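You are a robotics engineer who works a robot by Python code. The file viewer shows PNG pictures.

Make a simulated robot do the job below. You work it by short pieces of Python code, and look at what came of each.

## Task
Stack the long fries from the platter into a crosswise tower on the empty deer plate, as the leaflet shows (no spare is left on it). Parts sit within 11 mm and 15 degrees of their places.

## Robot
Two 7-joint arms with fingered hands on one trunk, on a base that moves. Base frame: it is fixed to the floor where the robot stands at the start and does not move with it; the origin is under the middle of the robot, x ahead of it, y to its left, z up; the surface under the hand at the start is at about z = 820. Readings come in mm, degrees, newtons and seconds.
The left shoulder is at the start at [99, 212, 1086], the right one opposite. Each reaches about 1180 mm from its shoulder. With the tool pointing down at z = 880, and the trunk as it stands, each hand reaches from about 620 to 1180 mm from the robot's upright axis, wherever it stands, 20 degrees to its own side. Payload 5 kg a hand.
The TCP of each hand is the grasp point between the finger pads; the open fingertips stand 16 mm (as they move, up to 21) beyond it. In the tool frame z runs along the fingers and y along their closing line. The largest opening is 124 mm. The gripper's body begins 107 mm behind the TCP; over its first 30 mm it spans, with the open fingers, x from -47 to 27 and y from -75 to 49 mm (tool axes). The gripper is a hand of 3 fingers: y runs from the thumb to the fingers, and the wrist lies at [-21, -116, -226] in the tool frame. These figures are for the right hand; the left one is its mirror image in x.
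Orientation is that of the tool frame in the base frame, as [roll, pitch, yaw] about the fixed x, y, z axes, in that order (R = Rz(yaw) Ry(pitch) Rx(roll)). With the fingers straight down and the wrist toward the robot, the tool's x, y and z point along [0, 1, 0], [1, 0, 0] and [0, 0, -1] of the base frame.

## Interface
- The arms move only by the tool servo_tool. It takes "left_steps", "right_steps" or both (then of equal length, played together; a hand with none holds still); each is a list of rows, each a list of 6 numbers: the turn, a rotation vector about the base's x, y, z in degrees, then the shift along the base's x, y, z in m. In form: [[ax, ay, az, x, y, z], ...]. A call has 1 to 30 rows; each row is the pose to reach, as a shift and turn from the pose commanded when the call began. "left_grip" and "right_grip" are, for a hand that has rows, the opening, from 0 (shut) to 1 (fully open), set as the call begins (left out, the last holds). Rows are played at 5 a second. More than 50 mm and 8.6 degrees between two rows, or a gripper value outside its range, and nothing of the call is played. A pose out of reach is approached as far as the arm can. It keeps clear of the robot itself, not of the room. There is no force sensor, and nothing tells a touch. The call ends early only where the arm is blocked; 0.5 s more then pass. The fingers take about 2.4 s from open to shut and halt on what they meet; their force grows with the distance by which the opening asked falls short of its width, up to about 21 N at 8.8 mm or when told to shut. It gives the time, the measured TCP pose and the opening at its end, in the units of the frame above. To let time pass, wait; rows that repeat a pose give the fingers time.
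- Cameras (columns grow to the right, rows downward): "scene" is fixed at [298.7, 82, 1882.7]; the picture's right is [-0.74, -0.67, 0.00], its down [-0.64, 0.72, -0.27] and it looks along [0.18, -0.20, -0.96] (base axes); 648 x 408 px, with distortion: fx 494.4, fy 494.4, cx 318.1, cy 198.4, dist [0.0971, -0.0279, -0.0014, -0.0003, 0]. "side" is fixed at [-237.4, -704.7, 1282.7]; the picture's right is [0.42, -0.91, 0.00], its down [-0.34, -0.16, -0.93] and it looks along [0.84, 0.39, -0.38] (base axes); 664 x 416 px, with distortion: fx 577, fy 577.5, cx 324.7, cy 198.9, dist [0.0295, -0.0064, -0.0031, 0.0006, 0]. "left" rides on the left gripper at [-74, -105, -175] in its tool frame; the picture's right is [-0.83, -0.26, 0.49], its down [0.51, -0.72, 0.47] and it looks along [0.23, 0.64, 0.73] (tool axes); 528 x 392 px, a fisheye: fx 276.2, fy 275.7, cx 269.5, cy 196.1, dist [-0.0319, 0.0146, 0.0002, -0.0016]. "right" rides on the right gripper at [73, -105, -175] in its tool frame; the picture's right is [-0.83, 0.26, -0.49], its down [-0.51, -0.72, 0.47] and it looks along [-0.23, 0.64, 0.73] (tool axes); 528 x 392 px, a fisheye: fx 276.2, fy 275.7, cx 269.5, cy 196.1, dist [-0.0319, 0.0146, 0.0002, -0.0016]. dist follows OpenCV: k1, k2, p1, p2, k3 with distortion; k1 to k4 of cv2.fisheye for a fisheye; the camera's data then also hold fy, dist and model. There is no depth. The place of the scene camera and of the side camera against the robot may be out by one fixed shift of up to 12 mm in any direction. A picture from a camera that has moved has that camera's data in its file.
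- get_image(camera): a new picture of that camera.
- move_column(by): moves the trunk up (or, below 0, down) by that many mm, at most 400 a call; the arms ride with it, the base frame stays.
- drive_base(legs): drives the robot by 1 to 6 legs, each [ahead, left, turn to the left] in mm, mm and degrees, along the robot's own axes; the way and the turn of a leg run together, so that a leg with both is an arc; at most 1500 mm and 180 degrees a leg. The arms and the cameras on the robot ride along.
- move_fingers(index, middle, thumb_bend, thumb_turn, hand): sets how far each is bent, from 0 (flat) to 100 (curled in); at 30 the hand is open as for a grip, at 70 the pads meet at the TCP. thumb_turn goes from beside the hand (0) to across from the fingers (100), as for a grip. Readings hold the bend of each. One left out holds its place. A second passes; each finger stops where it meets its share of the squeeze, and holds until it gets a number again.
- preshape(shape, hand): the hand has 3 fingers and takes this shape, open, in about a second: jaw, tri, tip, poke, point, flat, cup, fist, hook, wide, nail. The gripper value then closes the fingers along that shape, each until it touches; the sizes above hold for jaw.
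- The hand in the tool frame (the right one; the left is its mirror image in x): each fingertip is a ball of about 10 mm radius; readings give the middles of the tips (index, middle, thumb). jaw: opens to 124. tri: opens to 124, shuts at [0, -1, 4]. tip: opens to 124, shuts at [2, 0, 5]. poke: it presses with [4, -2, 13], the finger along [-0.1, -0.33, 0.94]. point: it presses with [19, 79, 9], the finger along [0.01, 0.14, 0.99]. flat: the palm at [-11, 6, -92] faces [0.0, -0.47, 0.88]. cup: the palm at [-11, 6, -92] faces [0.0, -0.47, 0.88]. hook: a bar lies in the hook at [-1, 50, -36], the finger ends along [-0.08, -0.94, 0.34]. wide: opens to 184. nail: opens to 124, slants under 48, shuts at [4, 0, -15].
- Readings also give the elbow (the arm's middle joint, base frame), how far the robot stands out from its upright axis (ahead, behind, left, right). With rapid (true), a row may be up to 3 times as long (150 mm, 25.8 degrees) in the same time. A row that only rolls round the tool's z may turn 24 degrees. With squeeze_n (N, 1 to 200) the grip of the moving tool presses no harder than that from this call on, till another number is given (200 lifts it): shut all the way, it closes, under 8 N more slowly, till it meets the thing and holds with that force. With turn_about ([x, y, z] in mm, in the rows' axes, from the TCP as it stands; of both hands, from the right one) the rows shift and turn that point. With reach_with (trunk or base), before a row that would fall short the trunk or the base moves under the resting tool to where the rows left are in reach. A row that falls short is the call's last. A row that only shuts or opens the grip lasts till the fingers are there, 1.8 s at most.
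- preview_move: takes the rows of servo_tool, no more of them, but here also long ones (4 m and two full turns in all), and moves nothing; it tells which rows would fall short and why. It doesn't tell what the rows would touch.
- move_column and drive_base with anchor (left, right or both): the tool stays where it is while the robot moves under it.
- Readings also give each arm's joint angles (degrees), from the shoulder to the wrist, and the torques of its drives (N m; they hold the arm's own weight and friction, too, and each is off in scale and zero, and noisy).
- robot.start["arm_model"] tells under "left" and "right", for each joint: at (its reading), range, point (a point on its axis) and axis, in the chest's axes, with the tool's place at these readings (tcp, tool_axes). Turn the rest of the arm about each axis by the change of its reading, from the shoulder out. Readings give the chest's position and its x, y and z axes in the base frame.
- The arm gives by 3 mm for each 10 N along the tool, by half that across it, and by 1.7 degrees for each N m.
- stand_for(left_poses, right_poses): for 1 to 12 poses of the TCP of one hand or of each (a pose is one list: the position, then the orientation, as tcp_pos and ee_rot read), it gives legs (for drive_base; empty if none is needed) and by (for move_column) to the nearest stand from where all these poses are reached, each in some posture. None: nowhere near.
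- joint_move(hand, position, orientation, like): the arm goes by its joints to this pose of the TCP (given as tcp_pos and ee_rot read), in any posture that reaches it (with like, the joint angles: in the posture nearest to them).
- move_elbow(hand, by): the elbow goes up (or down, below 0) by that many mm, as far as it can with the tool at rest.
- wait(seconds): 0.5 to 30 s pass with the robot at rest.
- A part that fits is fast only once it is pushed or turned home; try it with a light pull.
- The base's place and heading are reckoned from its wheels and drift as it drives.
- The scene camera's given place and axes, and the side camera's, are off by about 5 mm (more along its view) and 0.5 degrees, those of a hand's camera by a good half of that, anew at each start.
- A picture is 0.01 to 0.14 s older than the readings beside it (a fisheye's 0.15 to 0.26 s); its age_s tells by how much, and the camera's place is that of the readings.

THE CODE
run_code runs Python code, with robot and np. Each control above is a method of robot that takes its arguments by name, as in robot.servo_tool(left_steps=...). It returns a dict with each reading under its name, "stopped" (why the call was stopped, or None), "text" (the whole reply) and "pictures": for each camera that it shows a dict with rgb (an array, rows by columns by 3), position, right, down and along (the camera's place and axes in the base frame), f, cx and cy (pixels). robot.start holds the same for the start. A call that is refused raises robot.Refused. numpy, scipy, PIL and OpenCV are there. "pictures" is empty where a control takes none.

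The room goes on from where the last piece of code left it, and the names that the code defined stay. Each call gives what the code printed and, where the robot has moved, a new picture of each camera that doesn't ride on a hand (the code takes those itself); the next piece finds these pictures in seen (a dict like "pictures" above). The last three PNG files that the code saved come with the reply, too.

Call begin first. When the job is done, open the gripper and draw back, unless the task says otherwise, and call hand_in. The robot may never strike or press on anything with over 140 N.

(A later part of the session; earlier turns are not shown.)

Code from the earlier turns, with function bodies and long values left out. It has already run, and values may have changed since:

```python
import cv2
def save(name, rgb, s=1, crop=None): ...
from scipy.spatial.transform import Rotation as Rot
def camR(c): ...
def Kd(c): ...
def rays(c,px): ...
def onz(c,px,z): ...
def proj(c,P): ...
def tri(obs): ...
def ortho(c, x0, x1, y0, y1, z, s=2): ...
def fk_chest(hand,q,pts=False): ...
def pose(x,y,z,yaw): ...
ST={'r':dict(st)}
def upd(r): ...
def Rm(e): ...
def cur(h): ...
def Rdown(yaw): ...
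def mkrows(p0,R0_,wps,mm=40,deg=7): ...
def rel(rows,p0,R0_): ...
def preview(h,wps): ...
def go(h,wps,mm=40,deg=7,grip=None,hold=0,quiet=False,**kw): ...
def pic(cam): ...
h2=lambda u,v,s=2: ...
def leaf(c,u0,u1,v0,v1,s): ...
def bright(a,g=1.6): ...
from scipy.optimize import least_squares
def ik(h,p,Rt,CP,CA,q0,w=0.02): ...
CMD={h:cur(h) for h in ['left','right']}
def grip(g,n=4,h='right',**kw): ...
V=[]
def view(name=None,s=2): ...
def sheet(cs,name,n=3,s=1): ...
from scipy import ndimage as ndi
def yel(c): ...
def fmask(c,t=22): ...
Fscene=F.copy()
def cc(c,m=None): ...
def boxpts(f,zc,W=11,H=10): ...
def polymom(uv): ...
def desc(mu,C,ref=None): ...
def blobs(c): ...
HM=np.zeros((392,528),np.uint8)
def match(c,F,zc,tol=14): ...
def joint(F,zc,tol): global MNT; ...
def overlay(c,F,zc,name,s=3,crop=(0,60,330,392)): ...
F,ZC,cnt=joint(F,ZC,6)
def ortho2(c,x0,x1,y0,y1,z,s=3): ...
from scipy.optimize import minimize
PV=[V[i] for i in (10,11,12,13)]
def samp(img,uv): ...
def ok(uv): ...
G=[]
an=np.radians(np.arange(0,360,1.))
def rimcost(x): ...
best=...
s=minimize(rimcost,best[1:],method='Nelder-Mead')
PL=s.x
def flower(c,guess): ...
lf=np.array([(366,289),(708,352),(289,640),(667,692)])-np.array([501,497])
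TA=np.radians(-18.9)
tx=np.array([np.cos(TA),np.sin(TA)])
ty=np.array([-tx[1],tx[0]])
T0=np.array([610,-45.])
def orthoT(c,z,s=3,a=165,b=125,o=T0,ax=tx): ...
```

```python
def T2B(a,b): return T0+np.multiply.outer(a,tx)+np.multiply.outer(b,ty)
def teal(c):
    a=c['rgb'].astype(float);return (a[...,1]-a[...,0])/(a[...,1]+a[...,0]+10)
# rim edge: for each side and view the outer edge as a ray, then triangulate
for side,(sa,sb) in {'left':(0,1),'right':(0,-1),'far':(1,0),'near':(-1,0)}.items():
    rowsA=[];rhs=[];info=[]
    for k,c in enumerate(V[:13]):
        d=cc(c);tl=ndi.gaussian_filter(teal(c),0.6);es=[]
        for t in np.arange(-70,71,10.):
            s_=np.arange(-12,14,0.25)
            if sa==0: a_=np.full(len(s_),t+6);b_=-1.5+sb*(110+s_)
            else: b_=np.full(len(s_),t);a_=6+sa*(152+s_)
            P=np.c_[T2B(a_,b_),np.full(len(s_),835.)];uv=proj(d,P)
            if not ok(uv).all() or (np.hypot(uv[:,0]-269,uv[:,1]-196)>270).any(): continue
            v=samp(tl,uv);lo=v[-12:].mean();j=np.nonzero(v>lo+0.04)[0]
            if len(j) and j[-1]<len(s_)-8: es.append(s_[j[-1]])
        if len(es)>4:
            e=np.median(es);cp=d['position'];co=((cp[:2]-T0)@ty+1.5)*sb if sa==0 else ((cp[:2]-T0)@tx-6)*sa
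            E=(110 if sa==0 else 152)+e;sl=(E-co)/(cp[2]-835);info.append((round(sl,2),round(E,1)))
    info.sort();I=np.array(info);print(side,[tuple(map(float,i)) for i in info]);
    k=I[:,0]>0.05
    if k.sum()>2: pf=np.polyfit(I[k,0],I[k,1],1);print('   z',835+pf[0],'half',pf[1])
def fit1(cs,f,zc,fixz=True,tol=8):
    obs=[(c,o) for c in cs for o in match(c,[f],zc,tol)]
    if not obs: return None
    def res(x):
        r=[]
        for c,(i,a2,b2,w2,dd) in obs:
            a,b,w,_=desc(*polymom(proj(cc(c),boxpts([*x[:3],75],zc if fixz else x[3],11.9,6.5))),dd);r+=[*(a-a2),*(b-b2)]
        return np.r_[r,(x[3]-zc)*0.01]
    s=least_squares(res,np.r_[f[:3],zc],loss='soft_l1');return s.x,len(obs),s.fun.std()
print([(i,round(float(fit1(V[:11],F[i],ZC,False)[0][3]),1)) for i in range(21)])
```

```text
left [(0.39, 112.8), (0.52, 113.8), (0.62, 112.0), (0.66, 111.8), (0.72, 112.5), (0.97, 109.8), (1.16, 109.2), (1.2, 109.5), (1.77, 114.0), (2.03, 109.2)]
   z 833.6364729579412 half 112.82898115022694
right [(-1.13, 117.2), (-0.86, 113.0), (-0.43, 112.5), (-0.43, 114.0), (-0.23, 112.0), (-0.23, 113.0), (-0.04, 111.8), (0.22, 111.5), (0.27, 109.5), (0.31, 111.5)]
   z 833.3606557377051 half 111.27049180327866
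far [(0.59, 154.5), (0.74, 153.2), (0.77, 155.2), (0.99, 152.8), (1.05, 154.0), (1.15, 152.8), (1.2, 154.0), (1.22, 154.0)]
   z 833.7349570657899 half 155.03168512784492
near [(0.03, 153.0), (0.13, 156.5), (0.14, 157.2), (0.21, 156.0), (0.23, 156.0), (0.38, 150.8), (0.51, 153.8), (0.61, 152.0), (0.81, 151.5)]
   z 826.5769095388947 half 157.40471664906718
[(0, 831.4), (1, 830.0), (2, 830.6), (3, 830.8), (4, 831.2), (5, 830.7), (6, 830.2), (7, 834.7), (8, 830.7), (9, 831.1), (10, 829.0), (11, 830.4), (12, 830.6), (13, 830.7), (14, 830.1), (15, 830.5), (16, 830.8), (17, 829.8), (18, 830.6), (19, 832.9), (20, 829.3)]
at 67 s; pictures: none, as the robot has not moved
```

```python
def err(p,R_,h='right'):
    pm,Rr=cur(h);return np.array(p)-pm,np.degrees(Rot.from_matrix(R_@Rr.T).as_rotvec())
def settle(p,R_,tol=0.7,it=3,h='right',ax=(1,1,1),**kw):
    for i in range(it):
        e,a=err(p,R_,h);e=e*np.array(ax)
        if np.abs(e).max()<tol and np.abs(a).max()<0.6: break
        pc,Rc=CMD[h];pn=pc+e*0.85
        if np.linalg.norm(pn-p)>6: pn=p+(pn-p)*6/np.linalg.norm(pn-p)
        go(h,[(pn,R_)],hold=1,quiet=True,**kw)
    return err(p,R_,h)[0]
def tipsB():
    p,R_=cur('right');return p+np.array(ST['r']['right_fingertips'])@R_.T
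f=F[6];Rg=Rdown(f[2]+90)
go('right',[((500,-250,930),Rdown(161)),((f[0],f[1],900),Rg)],quiet=True)
go('right',[((f[0],f[1],856),Rg)],mm=15,hold=1,grip=0.68);print(settle(np.array([f[0],f[1],856]),Rg))
print(ST['r']['right_fingertips'],ST['r']['right_gripper_width'],ST['r']['right_joint torques'])
def show(c,name,s=4,crop=(130,130,390,360),fr=(),zc=None,balls=True):
    im=cv2.resize(bright(c['rgb'],1.5),None,fx=s,fy=s,interpolation=cv2.INTER_CUBIC);d=cc(c)
    for j,f in enumerate(fr):
        z=ZC if zc is None else (zc if np.isscalar(zc) else zc[j])
        uv=(proj(d,boxpts(f,z))+.5)*s-.5;cv2.polylines(im,[cv2.convexHull(uv.astype(np.int32))],True,(255,0,0),1)
    if balls:
        p,R_=c['tcp']
        for t in c['tips'][[0,2]]:
            P=p+R_@t;uv=(proj(d,P)[0]+.5)*s-.5;cv2.circle(im,tuple(map(int,uv)),int(s*276*10/np.linalg.norm(P-d['position'])),(0,255,0),1)
    im=im[crop[1]*s:crop[3]*s,crop[0]*s:crop[2]*s]
    if name: save(name,im)
    return im
c=view();show(c,'a.png',fr=[F[6]])
```

```text
right at [581.6 -28.9 855.6] [179.8   0.  155.1] err [ 0.5  0.3 -0.4] w 83.3 t 70.3
[-0.5 -0.3  0.4]
[[0.4, 52.0, 5.2], [-13.5, -3.8, -56.8], [-1.0, -53.6, 2.4]] 83.3 [28.16, 2.73, 14.05, 3.53, 0.86, 1.33, 0.0]
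at 70 s; pictures: scene, side, a.png
```

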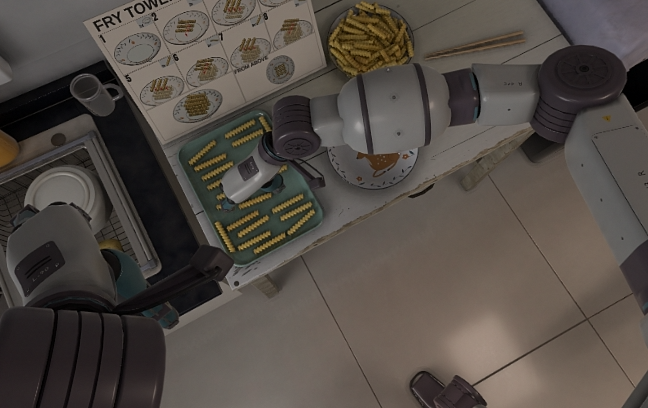

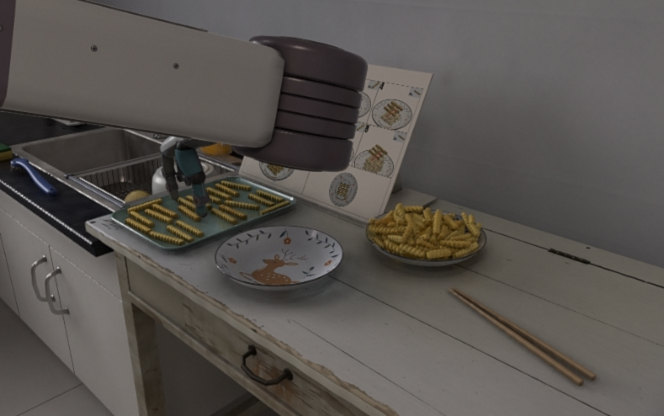

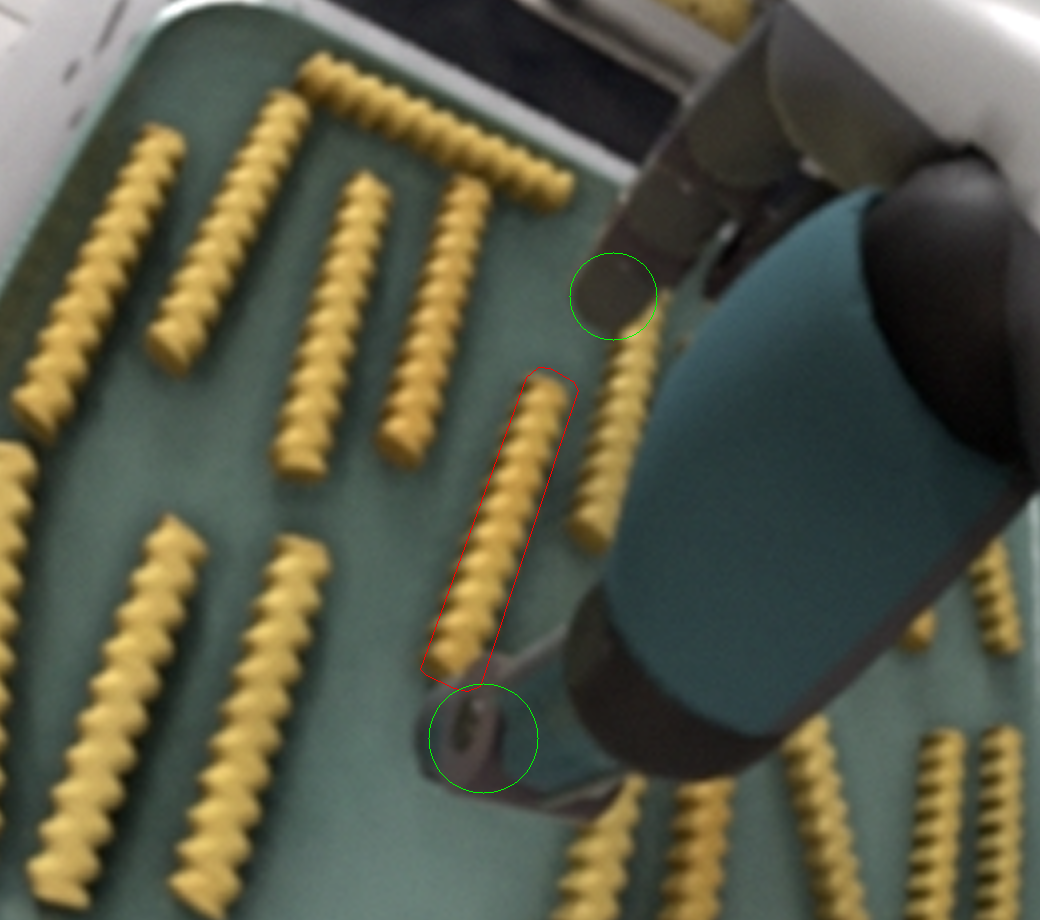

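```python
pc=CMD['right'][0].copy();ims=[]
for z in [848,845,843,841.5,840,838.5,837,835.5]:
    r=go('right',[((pc[0],pc[1],z),Rg)],mm=5,hold=1,quiet=True)
    print(z,cur('right')[0],r['right_ee_rot'],r['right_joint torques'],r['right_fingertips'][0],r['right_fingertips'][2])
    if z in (843,840,837,835.5): ims.append(show(view(),None,4,(200,170,320,350),fr=[F[6]]))
    if cur('right')[0][2]-z>2.5: break
save('a.png',np.hstack(ims))
```

```text
848 [581.7 -29.9 847.7] [179.8, 0.0, 155.1] [28.28, 2.41, 13.96, 3.01, 0.81, 1.22, 0.05] [0.4, 52.0, 5.2] [-1.0, -53.6, 2.4]
845 [582.  -29.8 846. ] [179.8, 0.0, 155.1] [27.44, 2.78, 13.67, 3.54, 0.82, 1.37, 0.07] [0.4, 52.0, 5.2] [-1.0, -53.6, 2.4]
843 [580.9 -30.1 842.5] [179.8, 0.0, 155.1] [27.59, 2.32, 14.03, 2.97, 1.02, 1.34, 0.01] [0.4, 52.0, 5.2] [-1.0, -53.6, 2.4]
841.5 [582.4 -28.9 841.3] [179.8, 0.0, 155.1] [27.32, 2.27, 13.93, 3.17, 0.98, 1.18, 0.0] [0.4, 52.0, 5.2] [-1.0, -53.6, 2.4]
840 [582.1 -28.6 839.9] [179.8, 0.0, 155.1] [28.4, 2.29, 14.08, 3.29, 0.86, 1.31, 0.04] [0.4, 52.0, 5.2] [-1.0, -53.6, 2.4]
838.5 [582.1 -28.5 839.5] [179.7, 0.0, 155.1] [26.48, 3.18, 12.89, 3.34, 0.87, 1.14, -0.03] [0.4, 52.0, 5.2] [-1.0, -53.6, 2.4]
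837 [582.3 -28.2 839.6] [179.8, 0.0, 155.1] [24.68, 2.45, 10.95, 2.07, 0.68, 0.7, -0.06] [0.4, 52.0, 5.2] [-0.3, -52.6, 4.6]
at 75 s; pictures: scene, side, a.png
```

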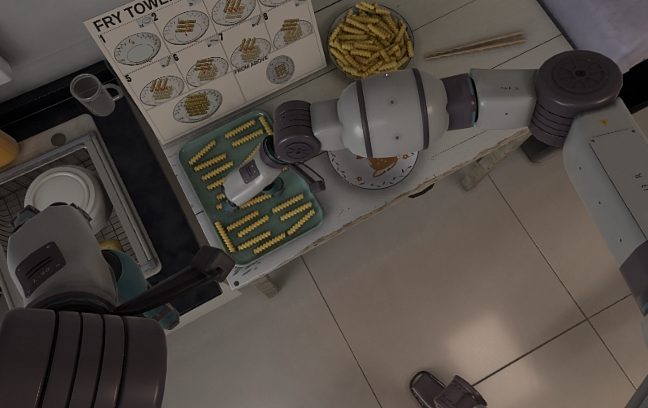

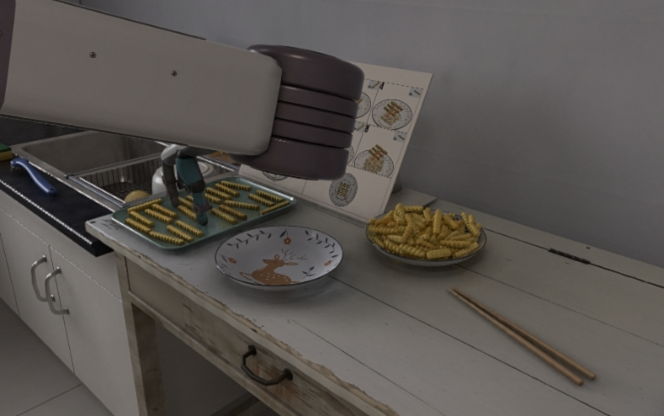

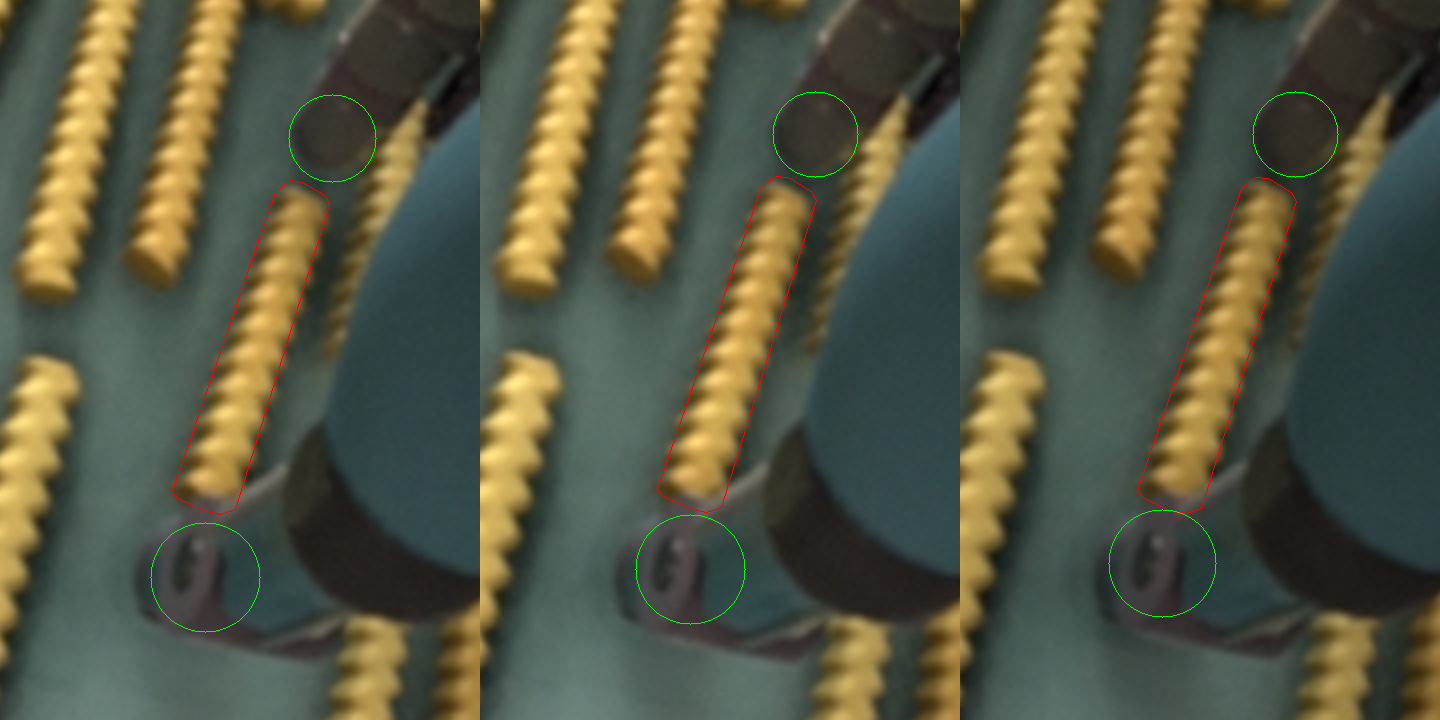

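```python
ZT=839.6
go('right',[((pc[0]-0.5,pc[1],840.4),Rg)],hold=1)
r=grip(0.0,1,squeeze_n=4);print(r['right_gripper_width'],r['right_fingertips'],r['clock'],r['stopped'])
r=grip(0.0,3,squeeze_n=4);print(r['right_gripper_width'],r['right_fingertips'],r['clock'],cur('right')[0])
ims=[show(view(),None,4,(200,170,320,350),fr=[F[6]])]
go('right',[((pc[0]-0.5,pc[1],850),Rg,4),((pc[0]-0.5,pc[1],880),Rg,10)],hold=2);print(ST['r']['right_fingertips'])
c=view();f2=F[6].copy();ims.append(show(c,None,4,(200,170,320,350),fr=[f2],zc=ZC+c['tcp'][0][2]-840.4))
save('a.png',np.hstack(ims))
```

```text
right at [581.3 -27.6 842.1] [179.8   0.  155.1] err [0.7 1.6 1.7] w 80.9 t 76.2
71.6 [[-0.7, 42.6, 5.4], [-11.9, -4.3, -63.1], [0.6, -48.4, 4.1]] 77.5 None
71.5 [[-0.7, 42.6, 5.4], [-12.4, -4.0, -65.9], [0.6, -48.4, 4.1]] 78.2 [581.4 -27.5 842.2]
right at [580.5 -29.9 879.6] [179.8   0.  155.1] err [-0.1 -0.7 -0.4] w 71.1 t 79.9
[[-0.7, 42.6, 5.4], [-11.7, -4.9, -67.3], [0.6, -48.4, 4.1]]
at 80 s; pictures: scene, side, a.png
```

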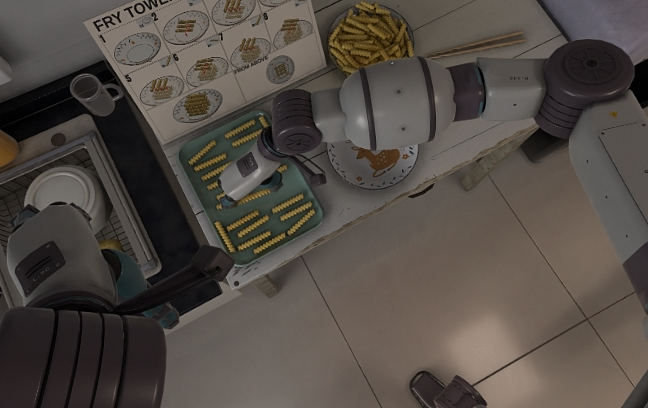

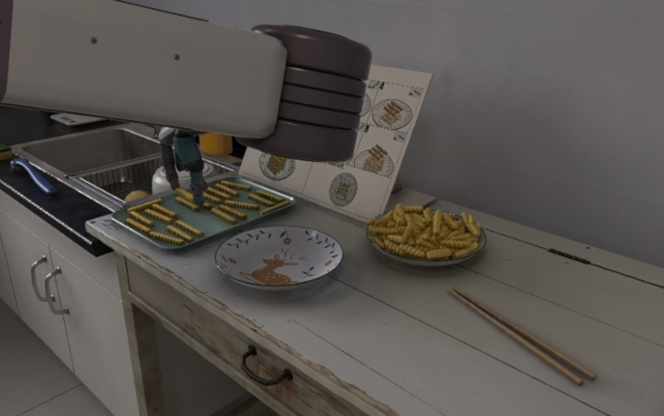

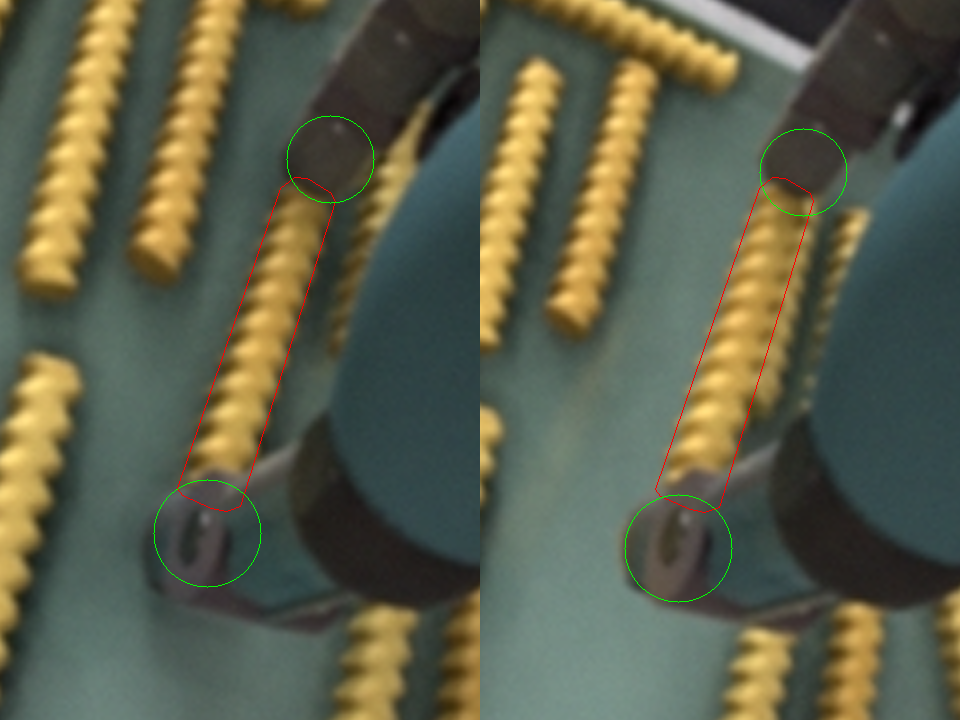

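```python
for k,c in enumerate(V):
    p,R_=c['tcp'];print(k,p,R_.T@(np.array(c['position'])-p),(100*camR(c)@R_)[2])
for i in range(3):
    r=upd(robot.wait(seconds=0.5));print(r['right_tcp_pos'],r['right_ee_rot'],pic('right')['position'],r['right_joint angles'],r['chest position'])
```

```text
0 [ 558.7 -168.3  949.8] [  73.9 -105.2 -176.3] [-23.2  64.   73.3]
1 [ 659.6 -127.4  900.2] [  74.4 -104.5 -172.6] [-23.2  64.2  73.1]
2 [549.8 -90.7 901.8] [  74.5 -104.1 -174.4] [-23.1  64.1  73.2]
3 [718.3 -99.8 900.3] [  72.5 -104.1 -173.1] [-23.1  64.1  73.2]
4 [688.7 -21.1 903.2] [  73.4 -103.4 -174. ] [-23.2  64.1  73.1]
5 [639.9 -28.6 890.4] [  73.7 -104.9 -174.7] [-23.3  64.   73.2]
6 [ 698.3 -129.2  900.1] [  73.3 -104.5 -174.3] [-23.1  64.3  73. ]
7 [ 690.1 -200.1  900.8] [  74.1 -104.6 -173.4] [-23.2  64.3  72.9]
8 [ 619.1 -101.6  890.7] [  73.  -105.9 -175. ] [-23.2  64.1  73.2]
9 [ 559.5 -150.9  890.5] [  74.5 -105.  -174.7] [-23.2  64.   73.3]
10 [ 521.8 -331.5  920.3] [  75.  -106.4 -175.6] [-23.3  64.1  73.2]
11 [ 500.7 -330.7  910.7] [  74.4 -103.8 -174.6] [-23.3  64.   73.2]
12 [ 539.4 -329.9  911.2] [  74.1 -105.2 -173.6] [-23.   64.   73.3]
13 [ 480.8 -289.9  900.5] [  73.6 -104.9 -173.9] [-23.2  64.   73.2]
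14 [581.6 -28.9 855.6] [  73.  -103.3 -174. ] [-23.1  63.9  73.3]
15 [580.9 -30.1 842.5] [  74.  -104.1 -175.3] [-23.3  64.   73.2]
16 [582.1 -28.6 839.9] [  74.5 -106.  -175.6] [-23.2  64.   73.3]
17 [582.3 -28.2 839.6] [  74.6 -106.1 -175.6] [-23.3  64.   73.2]
18 [581.4 -27.5 842.2] [  73.7 -106.9 -174.6] [-23.3  63.8  73.4]
19 [580.5 -29.9 879.6] [  73.4 -104.4 -175.6] [-23.3  64.   73.2]
[580.5, -29.8, 879.5] [179.8, 0.0, 155.1] [ 469.8  -94.2 1054.7] [93.5, 43.6, -84.0, 93.1, 88.0, -47.9, -20.9] [-128.4, 60.8, 1292.6]
[580.5, -29.8, 879.4] [179.8, 0.0, 155.1] [ 469.8  -94.2 1054.7] [93.5, 43.6, -84.0, 93.1, 88.0, -47.9, -20.9] [-128.4, 60.8, 1292.6]
[580.5, -29.8, 879.4] [179.8, 0.0, 155.1] [ 469.8  -94.2 1054.7] [93.5, 43.6, -84.0, 93.1, 88.0, -47.9, -20.9] [-128.4, 60.8, 1292.6]
at 81 s; pictures: scene, side
```

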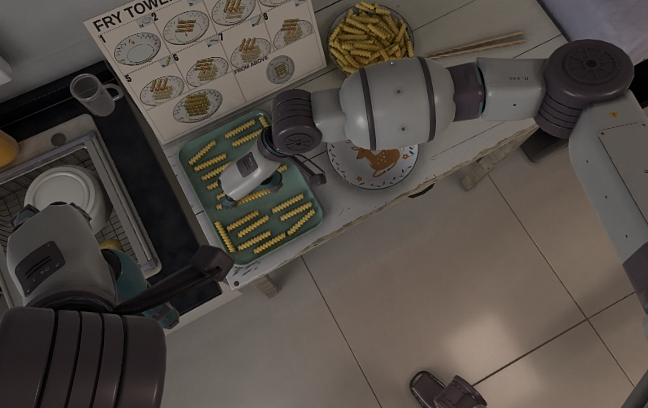

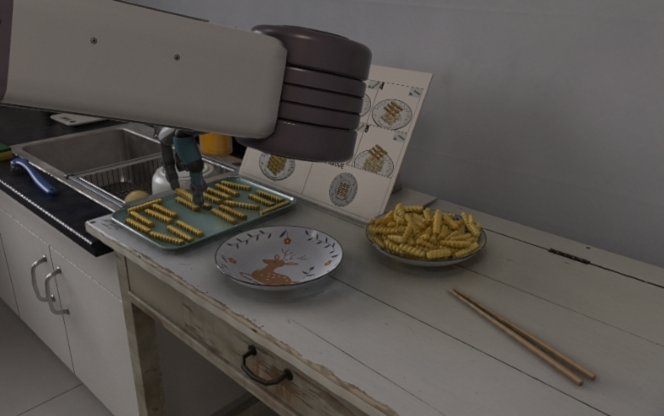

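```python
PC=PL[:2].copy();HD=-13.3;SP=26.2
def hv(a): return np.array([np.cos(np.radians(a)),np.sin(np.radians(a))])
def slot(layer,k):
    th=HD+90 if layer%2==0 else HD
    off=hv(HD) if layer%2==0 else hv(HD+90)
    return np.r_[PC+k*SP*off,th,75]
CO=np.array([73.8,-104.8,-174.5])
def view(name=None,s=2):
    c=dict(pic('right'));p,R_=cur('right');pcam=np.array(c['position'])-R_@CO
    c['tcp']=(pcam,R_);c['est']=(pcam*2+p)/3;c['tips']=np.array(ST['r']['right_fingertips']);V.append(c)
    if name: save(name,bright(c['rgb'],1.4),s)
    return c
s_=slot(0,1);Rp=Rdown(s_[2]+90);tp=s_[:2]+hv(s_[2])*1.5
go('right',[((pc[0],pc[1],905),Rg),((*tp,905),Rp),((*tp,855),Rp,15)],mm=30,hold=1)
ims=[]
for z in [848,846,844.5,843,841.5,840]:
    r=go('right',[((*tp,z),Rp)],mm=4,hold=1,quiet=True);c=view()
    print(z,cur('right')[0],c['tcp'][0],r['right_joint torques'],r['right_gripper_width'])
    ims.append(show(c,None,4,(215,170,305,350),fr=[s_],zc=ZC+2,balls=False))
    if z==848: t0=np.array(r['right_joint torques'])
    t=np.array(r['right_joint torques'])
    if z<848 and (t0[0]-t[0])+(t0[2]-t[2])>2.2: break
save('a.png',np.hstack(ims[-4:]))
```

```text
right at [ 498.4 -296.5  856.7] [-179.8   -0.1  166.4] err [ 0.8 -0.1  1.7] w 71.0 t 84.9
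848 [ 498.6 -296.4  846.6] [ 496.8 -295.2  847.7] [21.4, 9.53, 14.0, 1.9, 1.43, 0.72, 0.08] 71.0
846 [ 499.  -296.1  845.3] [ 497.8 -296.4  844.5] [20.61, 8.77, 13.52, 1.43, 1.54, 0.72, -0.03] 71.0
844.5 [ 497.  -295.3  843.6] [ 497.6 -295.8  844.6] [20.88, 9.25, 13.1, 2.05, 1.59, 0.68, -0.02] 71.0
843 [ 497.  -295.2  843.2] [ 497.  -296.3  844.3] [19.14, 8.61, 12.34, 1.39, 1.34, 0.64, -0.03] 71.0
at 87 s; pictures: scene, side, a.png
```

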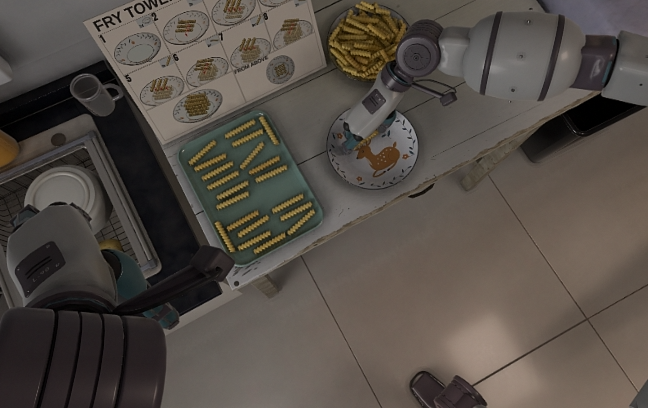

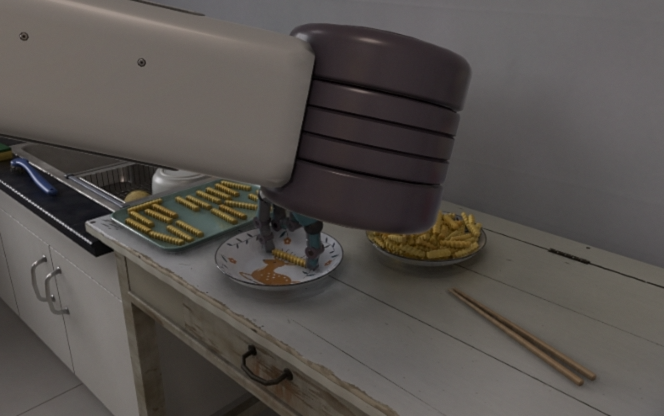

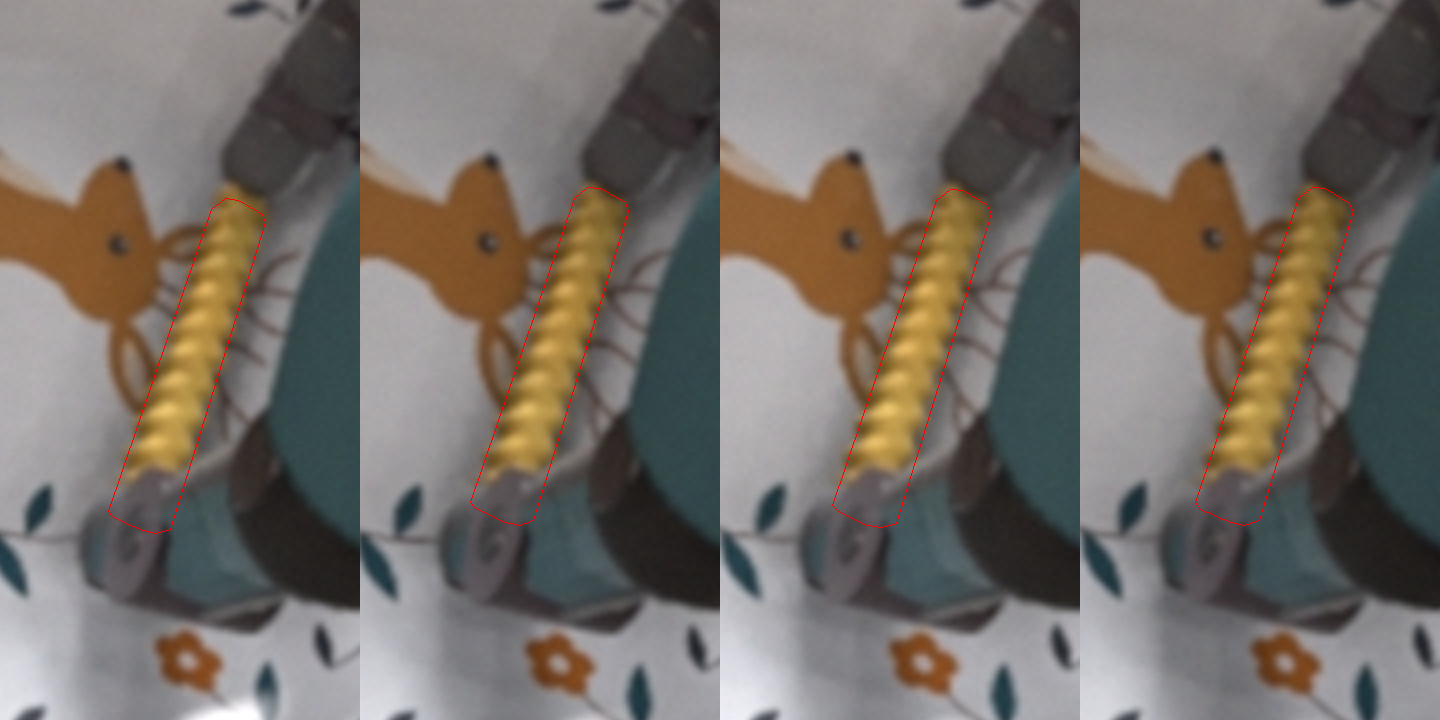

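```python
go('right',[((*tp,844.3),Rp)],quiet=True)
r=grip(0.67,3,squeeze_n=4);print(r['right_gripper_width'],r['right_fingertips'])
go('right',[((*tp,858),Rp,5),((tp[0]+25,tp[1]-20,905),Rp,20)],hold=2)
c=view();show(c,'a.png',4,(100,130,340,370),fr=[s_],zc=ZC+2.3,balls=False)
left=[i for i in range(21) if i!=6]
def rectdist(P,f,W=11.5,L_=74):
    d=np.array(P)-f[:2];u=hv(f[2]);a=abs(d@u)-L_/2;b=abs(d@[-u[1],u[0]])-W/2
    return np.hypot(max(a,0),max(b,0))+min(max(a,b),0)
def rimdist(P):
    a=abs((P-T0)@tx-6)-(152-25);b=abs((P-T0)@ty+1.5)-(109-25)
    return 25-(np.hypot(max(a,0),max(b,0))+min(max(a,b),0))
def clear(i,left,gap=2.5,f=None):
    f=F[i] if f is None else f;out=[]
    for sg,rad in ((1,9),(-1,10)):
        P=f[:2]+sg*hv(f[2])*(37+gap+rad)
        d=[(rectdist(P,F[j])-rad,j) for j in left if j!=i]+[(99,-1)]
        out+=[round(min(d)[0],1),min(d)[1],round(rimdist(P)-rad,1)]
    return out
for i in left: print(i,[float(a) for a in clear(i,left)])
```

```text
84.1 [[0.0, 50.9, 4.6], [-11.7, -3.9, -57.0], [0.1, -52.1, 3.8]]
right at [ 521.9 -315.   905.4] [-179.8    0.   166.4] err [-0.7  1.4  0.4] w 84.1 t 91.1
0 [9.2, 1.0, -6.6, 4.6, 11.0, 10.6]
1 [6.2, 0.0, -2.7, 5.6, 12.0, 54.8]
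2 [13.7, 3.0, 3.0, 2.7, 13.0, 77.7]
3 [13.2, 2.0, 4.0, -9.4, 13.0, 97.0]
4 [4.1, 5.0, 12.6, -4.9, 15.0, 88.5]
5 [16.3, 4.0, 2.2, 7.2, 4.0, 98.9]
7 [-12.6, 19.0, 0.8, 4.8, 8.0, 77.9]
8 [0.4, 19.0, 14.8, -6.9, 16.0, 58.4]
9 [-8.2, 19.0, 2.7, 3.5, 10.0, 24.1]
10 [8.2, 9.0, 3.6, -14.0, 18.0, 5.6]
11 [5.5, 0.0, 15.7, -10.1, 20.0, 8.8]
12 [7.2, 1.0, 40.4, -14.7, 20.0, 4.7]
13 [-8.8, 3.0, 89.7, 0.2, 20.0, 19.1]
14 [2.2, 4.0, 99.4, 12.5, 15.0, 1.6]
15 [-3.1, 4.0, 96.1, 17.4, 14.0, -2.8]
16 [-4.4, 8.0, 64.9, 9.9, 17.0, -3.0]
17 [7.0, 8.0, 41.0, 10.1, 18.0, -10.4]
18 [-9.5, 10.0, 1.0, 2.4, 17.0, -7.2]
19 [11.0, 5.0, -2.8, 4.3, 9.0, 0.0]
20 [10.5, 11.0, -3.4, 9.2, 14.0, 2.2]
at 91 s; pictures: scene, side, a.png
```

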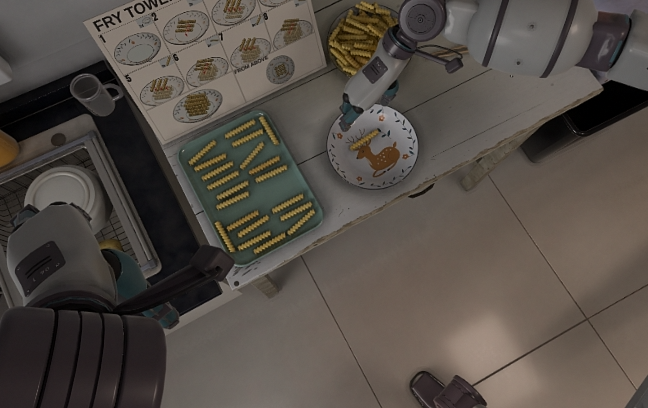

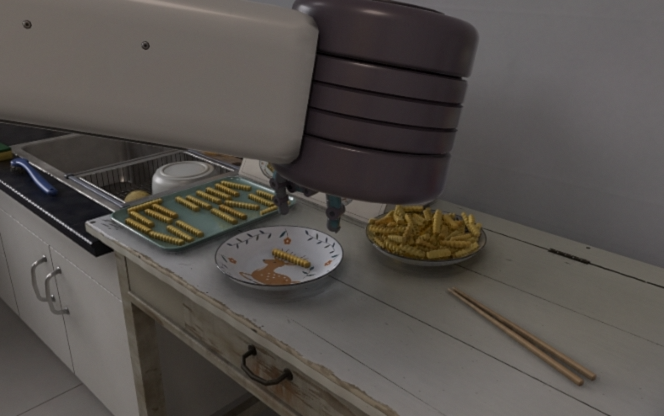

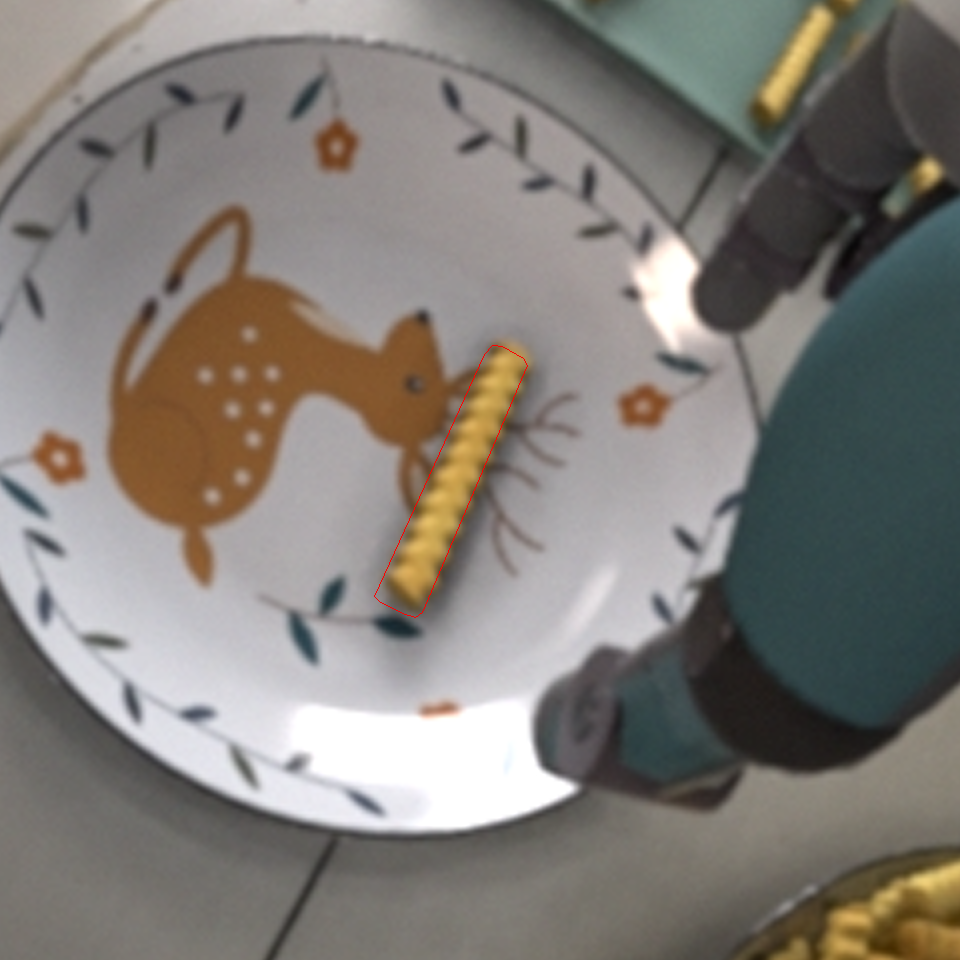

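```python
SIG=np.array([.45,.35,.3,.3,.09,.07,.04])
def Jz():
    r=ST['r'];q=np.array(r['right_joint angles']);ca=np.array(r['chest axes']).T;T,_=fk_chest('right',q);J=[]
    for i in range(7):
        d=q.copy();d[i]+=0.01;J.append((ca@(fk_chest('right',d)[0]-T))[2]/np.radians(0.01)/1000)
    return np.array(J)
def tq(): return np.array(ST['r']['right_joint torques'])
def fz(t0):
    J=Jz()/SIG;return float(-(J@((tq()-t0)/SIG))/(J@J))
def update_fries(c,verbose=True):
    out=[]
    for j in left:
        o=fit1([c],F[j],ZC,tol=7)
        if o:
            d=o[0][:3]-F[j,:3];out.append((j,d))
    if out:
        med=np.median([d for j,d in out],0)
        if verbose: print('seen',[j for j,d in out],'median shift',med)
        for j,d in out:
            if np.linalg.norm(d[:2]-med[:2])>1.5 or abs(d[2])>2.5: print('  moved',j,d);F[j,:3]+=d-np.r_[med[:2],0]
    return [j for j,d in out]
def travel(p,R_,zmin=905,mm=35):
    p0,R0_=CMD['right'];z=max(zmin,p0[2],p[2]) ;w=[]
    if p0[2]<z-1: w.append(((p0[0],p0[1],z),R0_,20))
    w.append(((p[0],p[1],z),R_))
    if p[2]<z-1: w.append((p,R_,20))
    return go('right',w,mm=mm,hold=2,quiet=True)
def safe_z(): return max(905,ZL(TOP[0])+30)
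HL=10.0;TOP=[0]
def ZL(l): return 844.0+HL*l
def look(i,yaw=None,z=895):
    f=F[i];R_=Rdown(f[2]+90 if yaw is None else yaw);p=np.r_[f[:2],z]-R_[:,0]*35
    travel(p,R_,safe_z() if CMD['right'][0][1]<-200 else z);c=view();s=update_fries(c)
    if i not in s: print('fry',i,'not matched')
    return c
def pick(i,dx=0,dy=0,g=0.66,zg=841.0,dth=0):
    f=F[i];R_=Rdown(f[2]+90+dth);p=np.r_[f[:2],0]+R_[:,0]*dx+R_[:,1]*dy
    go('right',[((p[0],p[1],875),R_,20),((p[0],p[1],858),R_,10)],grip=g,quiet=True,squeeze_n=4)
    go('right',[((p[0],p[1],854),R_)],hold=1,quiet=True);t0=tq();fs=[]
    for z in (848.5,844.5,zg):
        go('right',[((p[0],p[1],z),R_)],mm=4,hold=1,quiet=True);fs.append(round(fz(t0),1))
        if fs[-1]>5 and z>zg:
            print('touch early',z,fs,cur('right')[0]);show(view(),'t.png',4,(150,140,350,370),fr=[f]);go('right',[((p[0],p[1],862),R_)],mm=6,quiet=True);return False
    c0=view();w0=ST['r']['right_gripper_width']
    r=grip(0,1,squeeze_n=4);r=grip(0,2,squeeze_n=4);w1=r['right_gripper_width'];c1=view()
    go('right',[((p[0],p[1],850),R_,4.5),((p[0],p[1],880),R_,12)],hold=1,quiet=True);c2=view();w2=ST['r']['right_gripper_width']
    print('pick',i,'force',fs,'z',c0['est'][2].round(1),c1['est'][2].round(1),'width',w0,w1,w2)
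    IM[:]=[show(c,None,3,(205,160,325,350),balls=False) for c in (c0,c2)]
    good=66<w2<77
    if good: left.remove(i)
    else: save('t.png',np.hstack(IM))
    HOLD.update(zg=c1['est'][2],dx=dx)
    return good
IM=[];HOLD={};PLACED={(0,1):6}
def place(l,k,zn=None,probe=False,off=(0,0),dth=0):
    s_=slot(l,k);R_=Rdown(s_[2]+90+dth);zn=ZL(l) if zn is None else zn
    p=np.r_[s_[:2]+np.array(off),0]+R_[:,0]*HOLD.get('dx',0)*0+R_[:,1]*0.3
    travel(np.array([p[0],p[1],zn+18]),R_,safe_z(),mm=30)
    w=ST['r']['right_gripper_width']
    if not 66<w<77: print('lost?',w);return False
    go('right',[((p[0],p[1],zn+6),R_)],mm=6,hold=1,quiet=True);t0=tq();fs=[]
    for z in (np.arange(zn+4,zn-4,-1.2) if probe else (zn+3,zn+1.5,zn)):
        go('right',[((p[0],p[1],z),R_)],mm=3,hold=1,quiet=True);fs.append((round(float(z),1),round(fz(t0),1)))
        if fs[-1][1]>2.2: break
    c=view();IM.append(show(c,None,3,(205,160,325,350),fr=[s_],zc=ZC+2.3+HL*l,balls=False))
    if fs[-1][1]>3: go('right',[((p[0],p[1],z+0.7),R_)],quiet=True)
    r=grip(0.68,3,squeeze_n=4)
    print('place',l,k,fs,'est',c['est']-np.r_[p[:2],0],'w',w,r['right_gripper_width'])
    TOP[0]=max(TOP[0],l)
    go('right',[((p[0],p[1],z+14),R_,5),(np.r_[p[:2],max(z+45,900)]-R_[:,0]*30,R_,20)],hold=2,quiet=True)
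    c=view();PLACED[(l,k)]=1
    tops=[(l,kk) for kk in (-1,0,1) if (l,kk) in PLACED]
    IM.append(show(c,None,3,(130,160,330,350),fr=[slot(*t) for t in tops],zc=ZC+2.3+HL*l,balls=False))
    return True
def do(i,l,k,name='a.png',probe=False,**kw):
    look(i)
    if not pick(i,**kw): return False
    okk=place(l,k,probe=probe);save(name,np.hstack(IM));return okk
do(5,0,0,dy=-0.5)
```

```text
seen [4, 5, 8, 9, 10, 16, 17, 18] median shift [-0.5  0.9 -0. ]
pick 5 force [-0.0, 0.5, 0.3] z 840.4 840.7 width 81.5 70.6 70.5
place 0 0 [(847.0, 0.1), (845.5, -0.2), (844.0, 0.9)] est [ -1.    0.  844.2] w 70.5 84.8
at 111 s; pictures: scene, side, a.png
```

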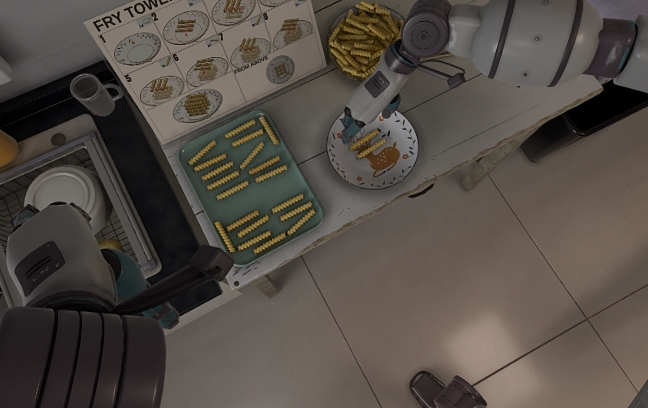

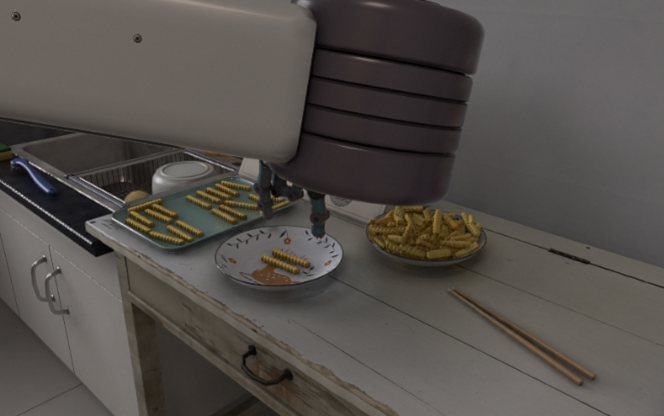

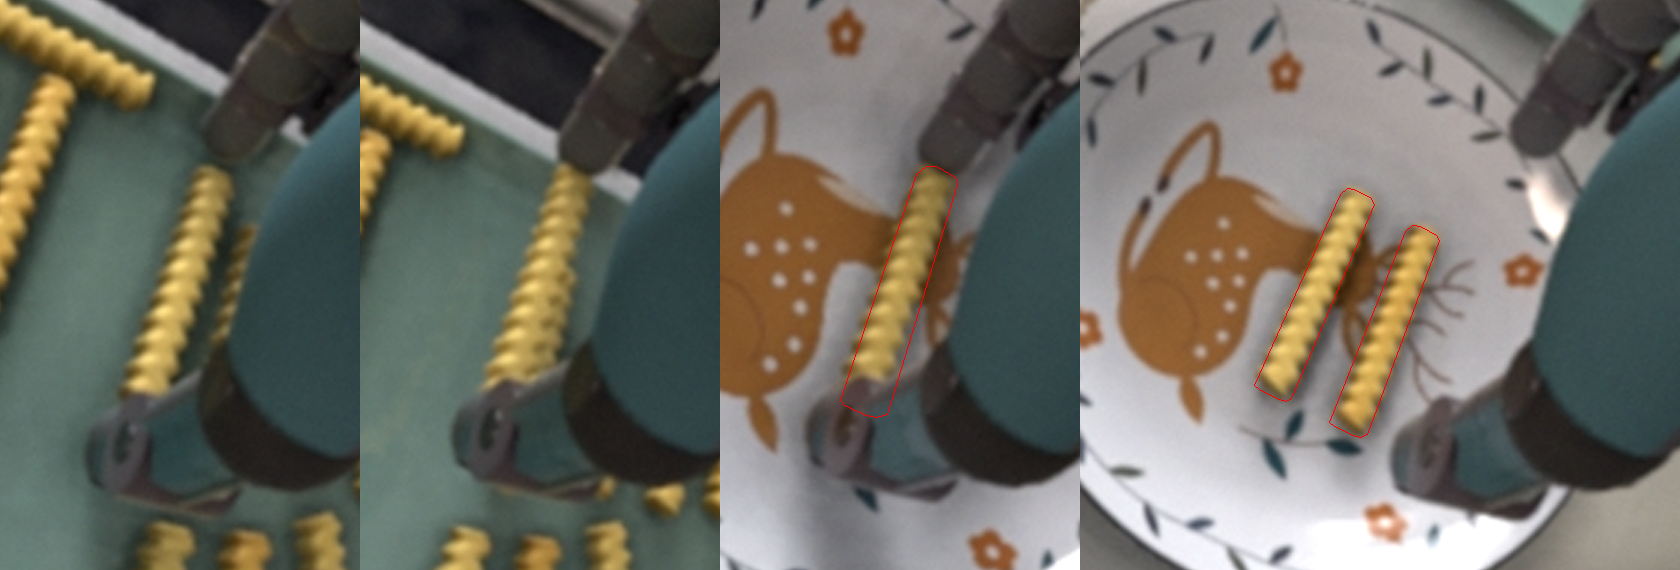

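```python
print(do(2,0,-1))
for i in left: print(i,[float(a) for a in clear(i,left)])
```

```text
seen [1, 2, 3, 4, 8, 9, 10, 13, 14, 15] median shift [-1.6 -0.6 -0.1]
pick 2 force [0.1, -0.1, 0.5] z 841.0 841.1 width 81.7 69.8 69.8
place 0 -1 [(847.0, -0.8), (845.5, -0.7), (844.0, -0.2)] est [  0.7  -0.2 843.9] w 69.8 82.7
True
0 [9.2, 1.0, -6.6, 4.6, 11.0, 10.6]
1 [6.2, 0.0, -2.7, 5.6, 12.0, 54.8]
3 [22.8, 4.0, 4.0, -9.4, 13.0, 97.0]
4 [16.2, 3.0, 12.6, -4.9, 15.0, 88.5]
7 [-12.6, 19.0, 0.8, 4.8, 8.0, 77.9]
8 [0.4, 19.0, 14.8, -6.9, 16.0, 58.4]
9 [-8.2, 19.0, 2.7, 3.5, 10.0, 24.1]
10 [8.2, 9.0, 3.6, -14.0, 18.0, 5.6]
11 [5.5, 0.0, 15.7, -10.1, 20.0, 8.8]
12 [7.2, 1.0, 40.4, -14.7, 20.0, 4.7]
13 [-8.8, 3.0, 89.7, 0.2, 20.0, 19.1]
14 [2.2, 4.0, 99.4, 12.5, 15.0, 1.6]
15 [-3.1, 4.0, 96.1, 17.4, 14.0, -2.8]
16 [-4.4, 8.0, 64.9, 9.9, 17.0, -3.0]
17 [7.0, 8.0, 41.0, 10.1, 18.0, -10.4]
18 [-9.5, 10.0, 1.0, 2.4, 17.0, -7.2]
19 [25.6, 7.0, -2.8, 4.3, 9.0, 0.0]
20 [10.5, 11.0, -3.4, 9.2, 14.0, 2.2]
at 131 s; pictures: scene, side, a.png
```

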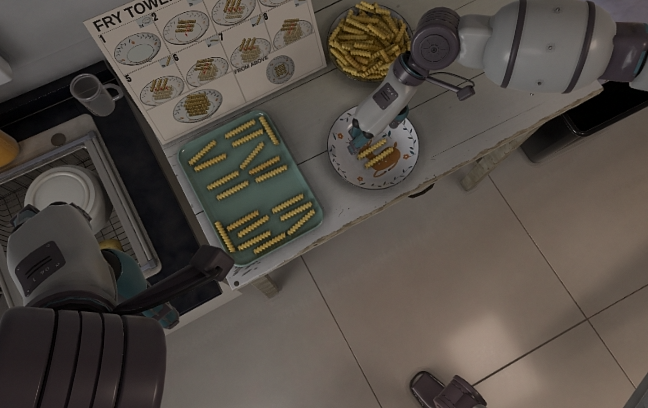

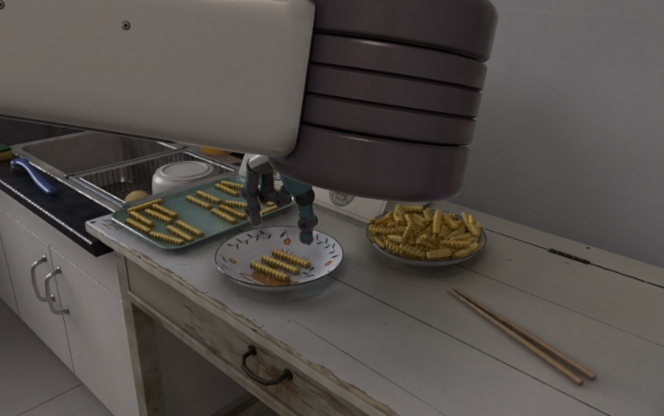

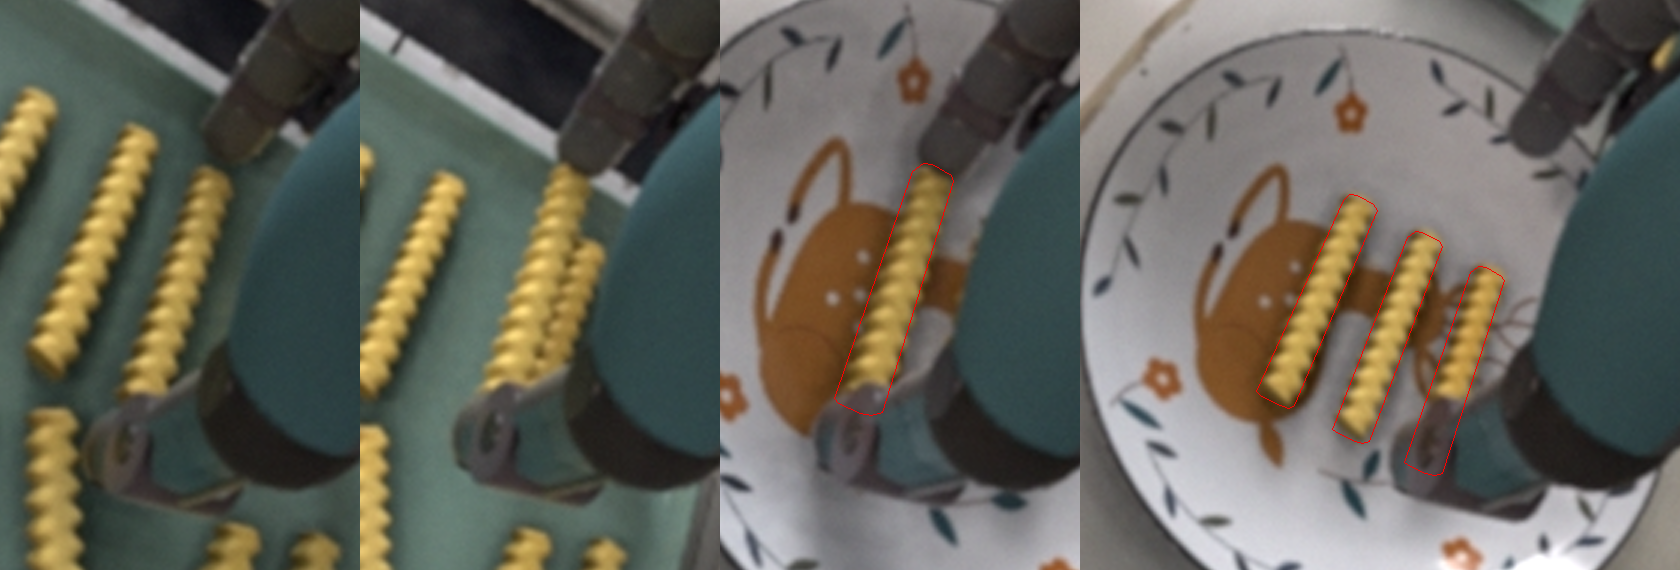

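```python
print(do(14,1,0,probe=True))
```

```text
seen [3, 4, 8, 14, 15, 16, 17] median shift [-0.5 -0.1  0.1]
pick 14 force [-0.1, -0.4, 1.6] z 841.1 841.1 width 80.9 70.9 70.9
place 1 0 [(858.0, -0.2), (856.8, -0.1), (855.6, -0.4), (854.4, -0.2), (853.2, 0.9), (852.0, 1.8), (850.8, 3.1)] est [ -0.6  -0.3 853. ] w 70.3 84.7
True
at 154 s; pictures: scene, side, a.png
```

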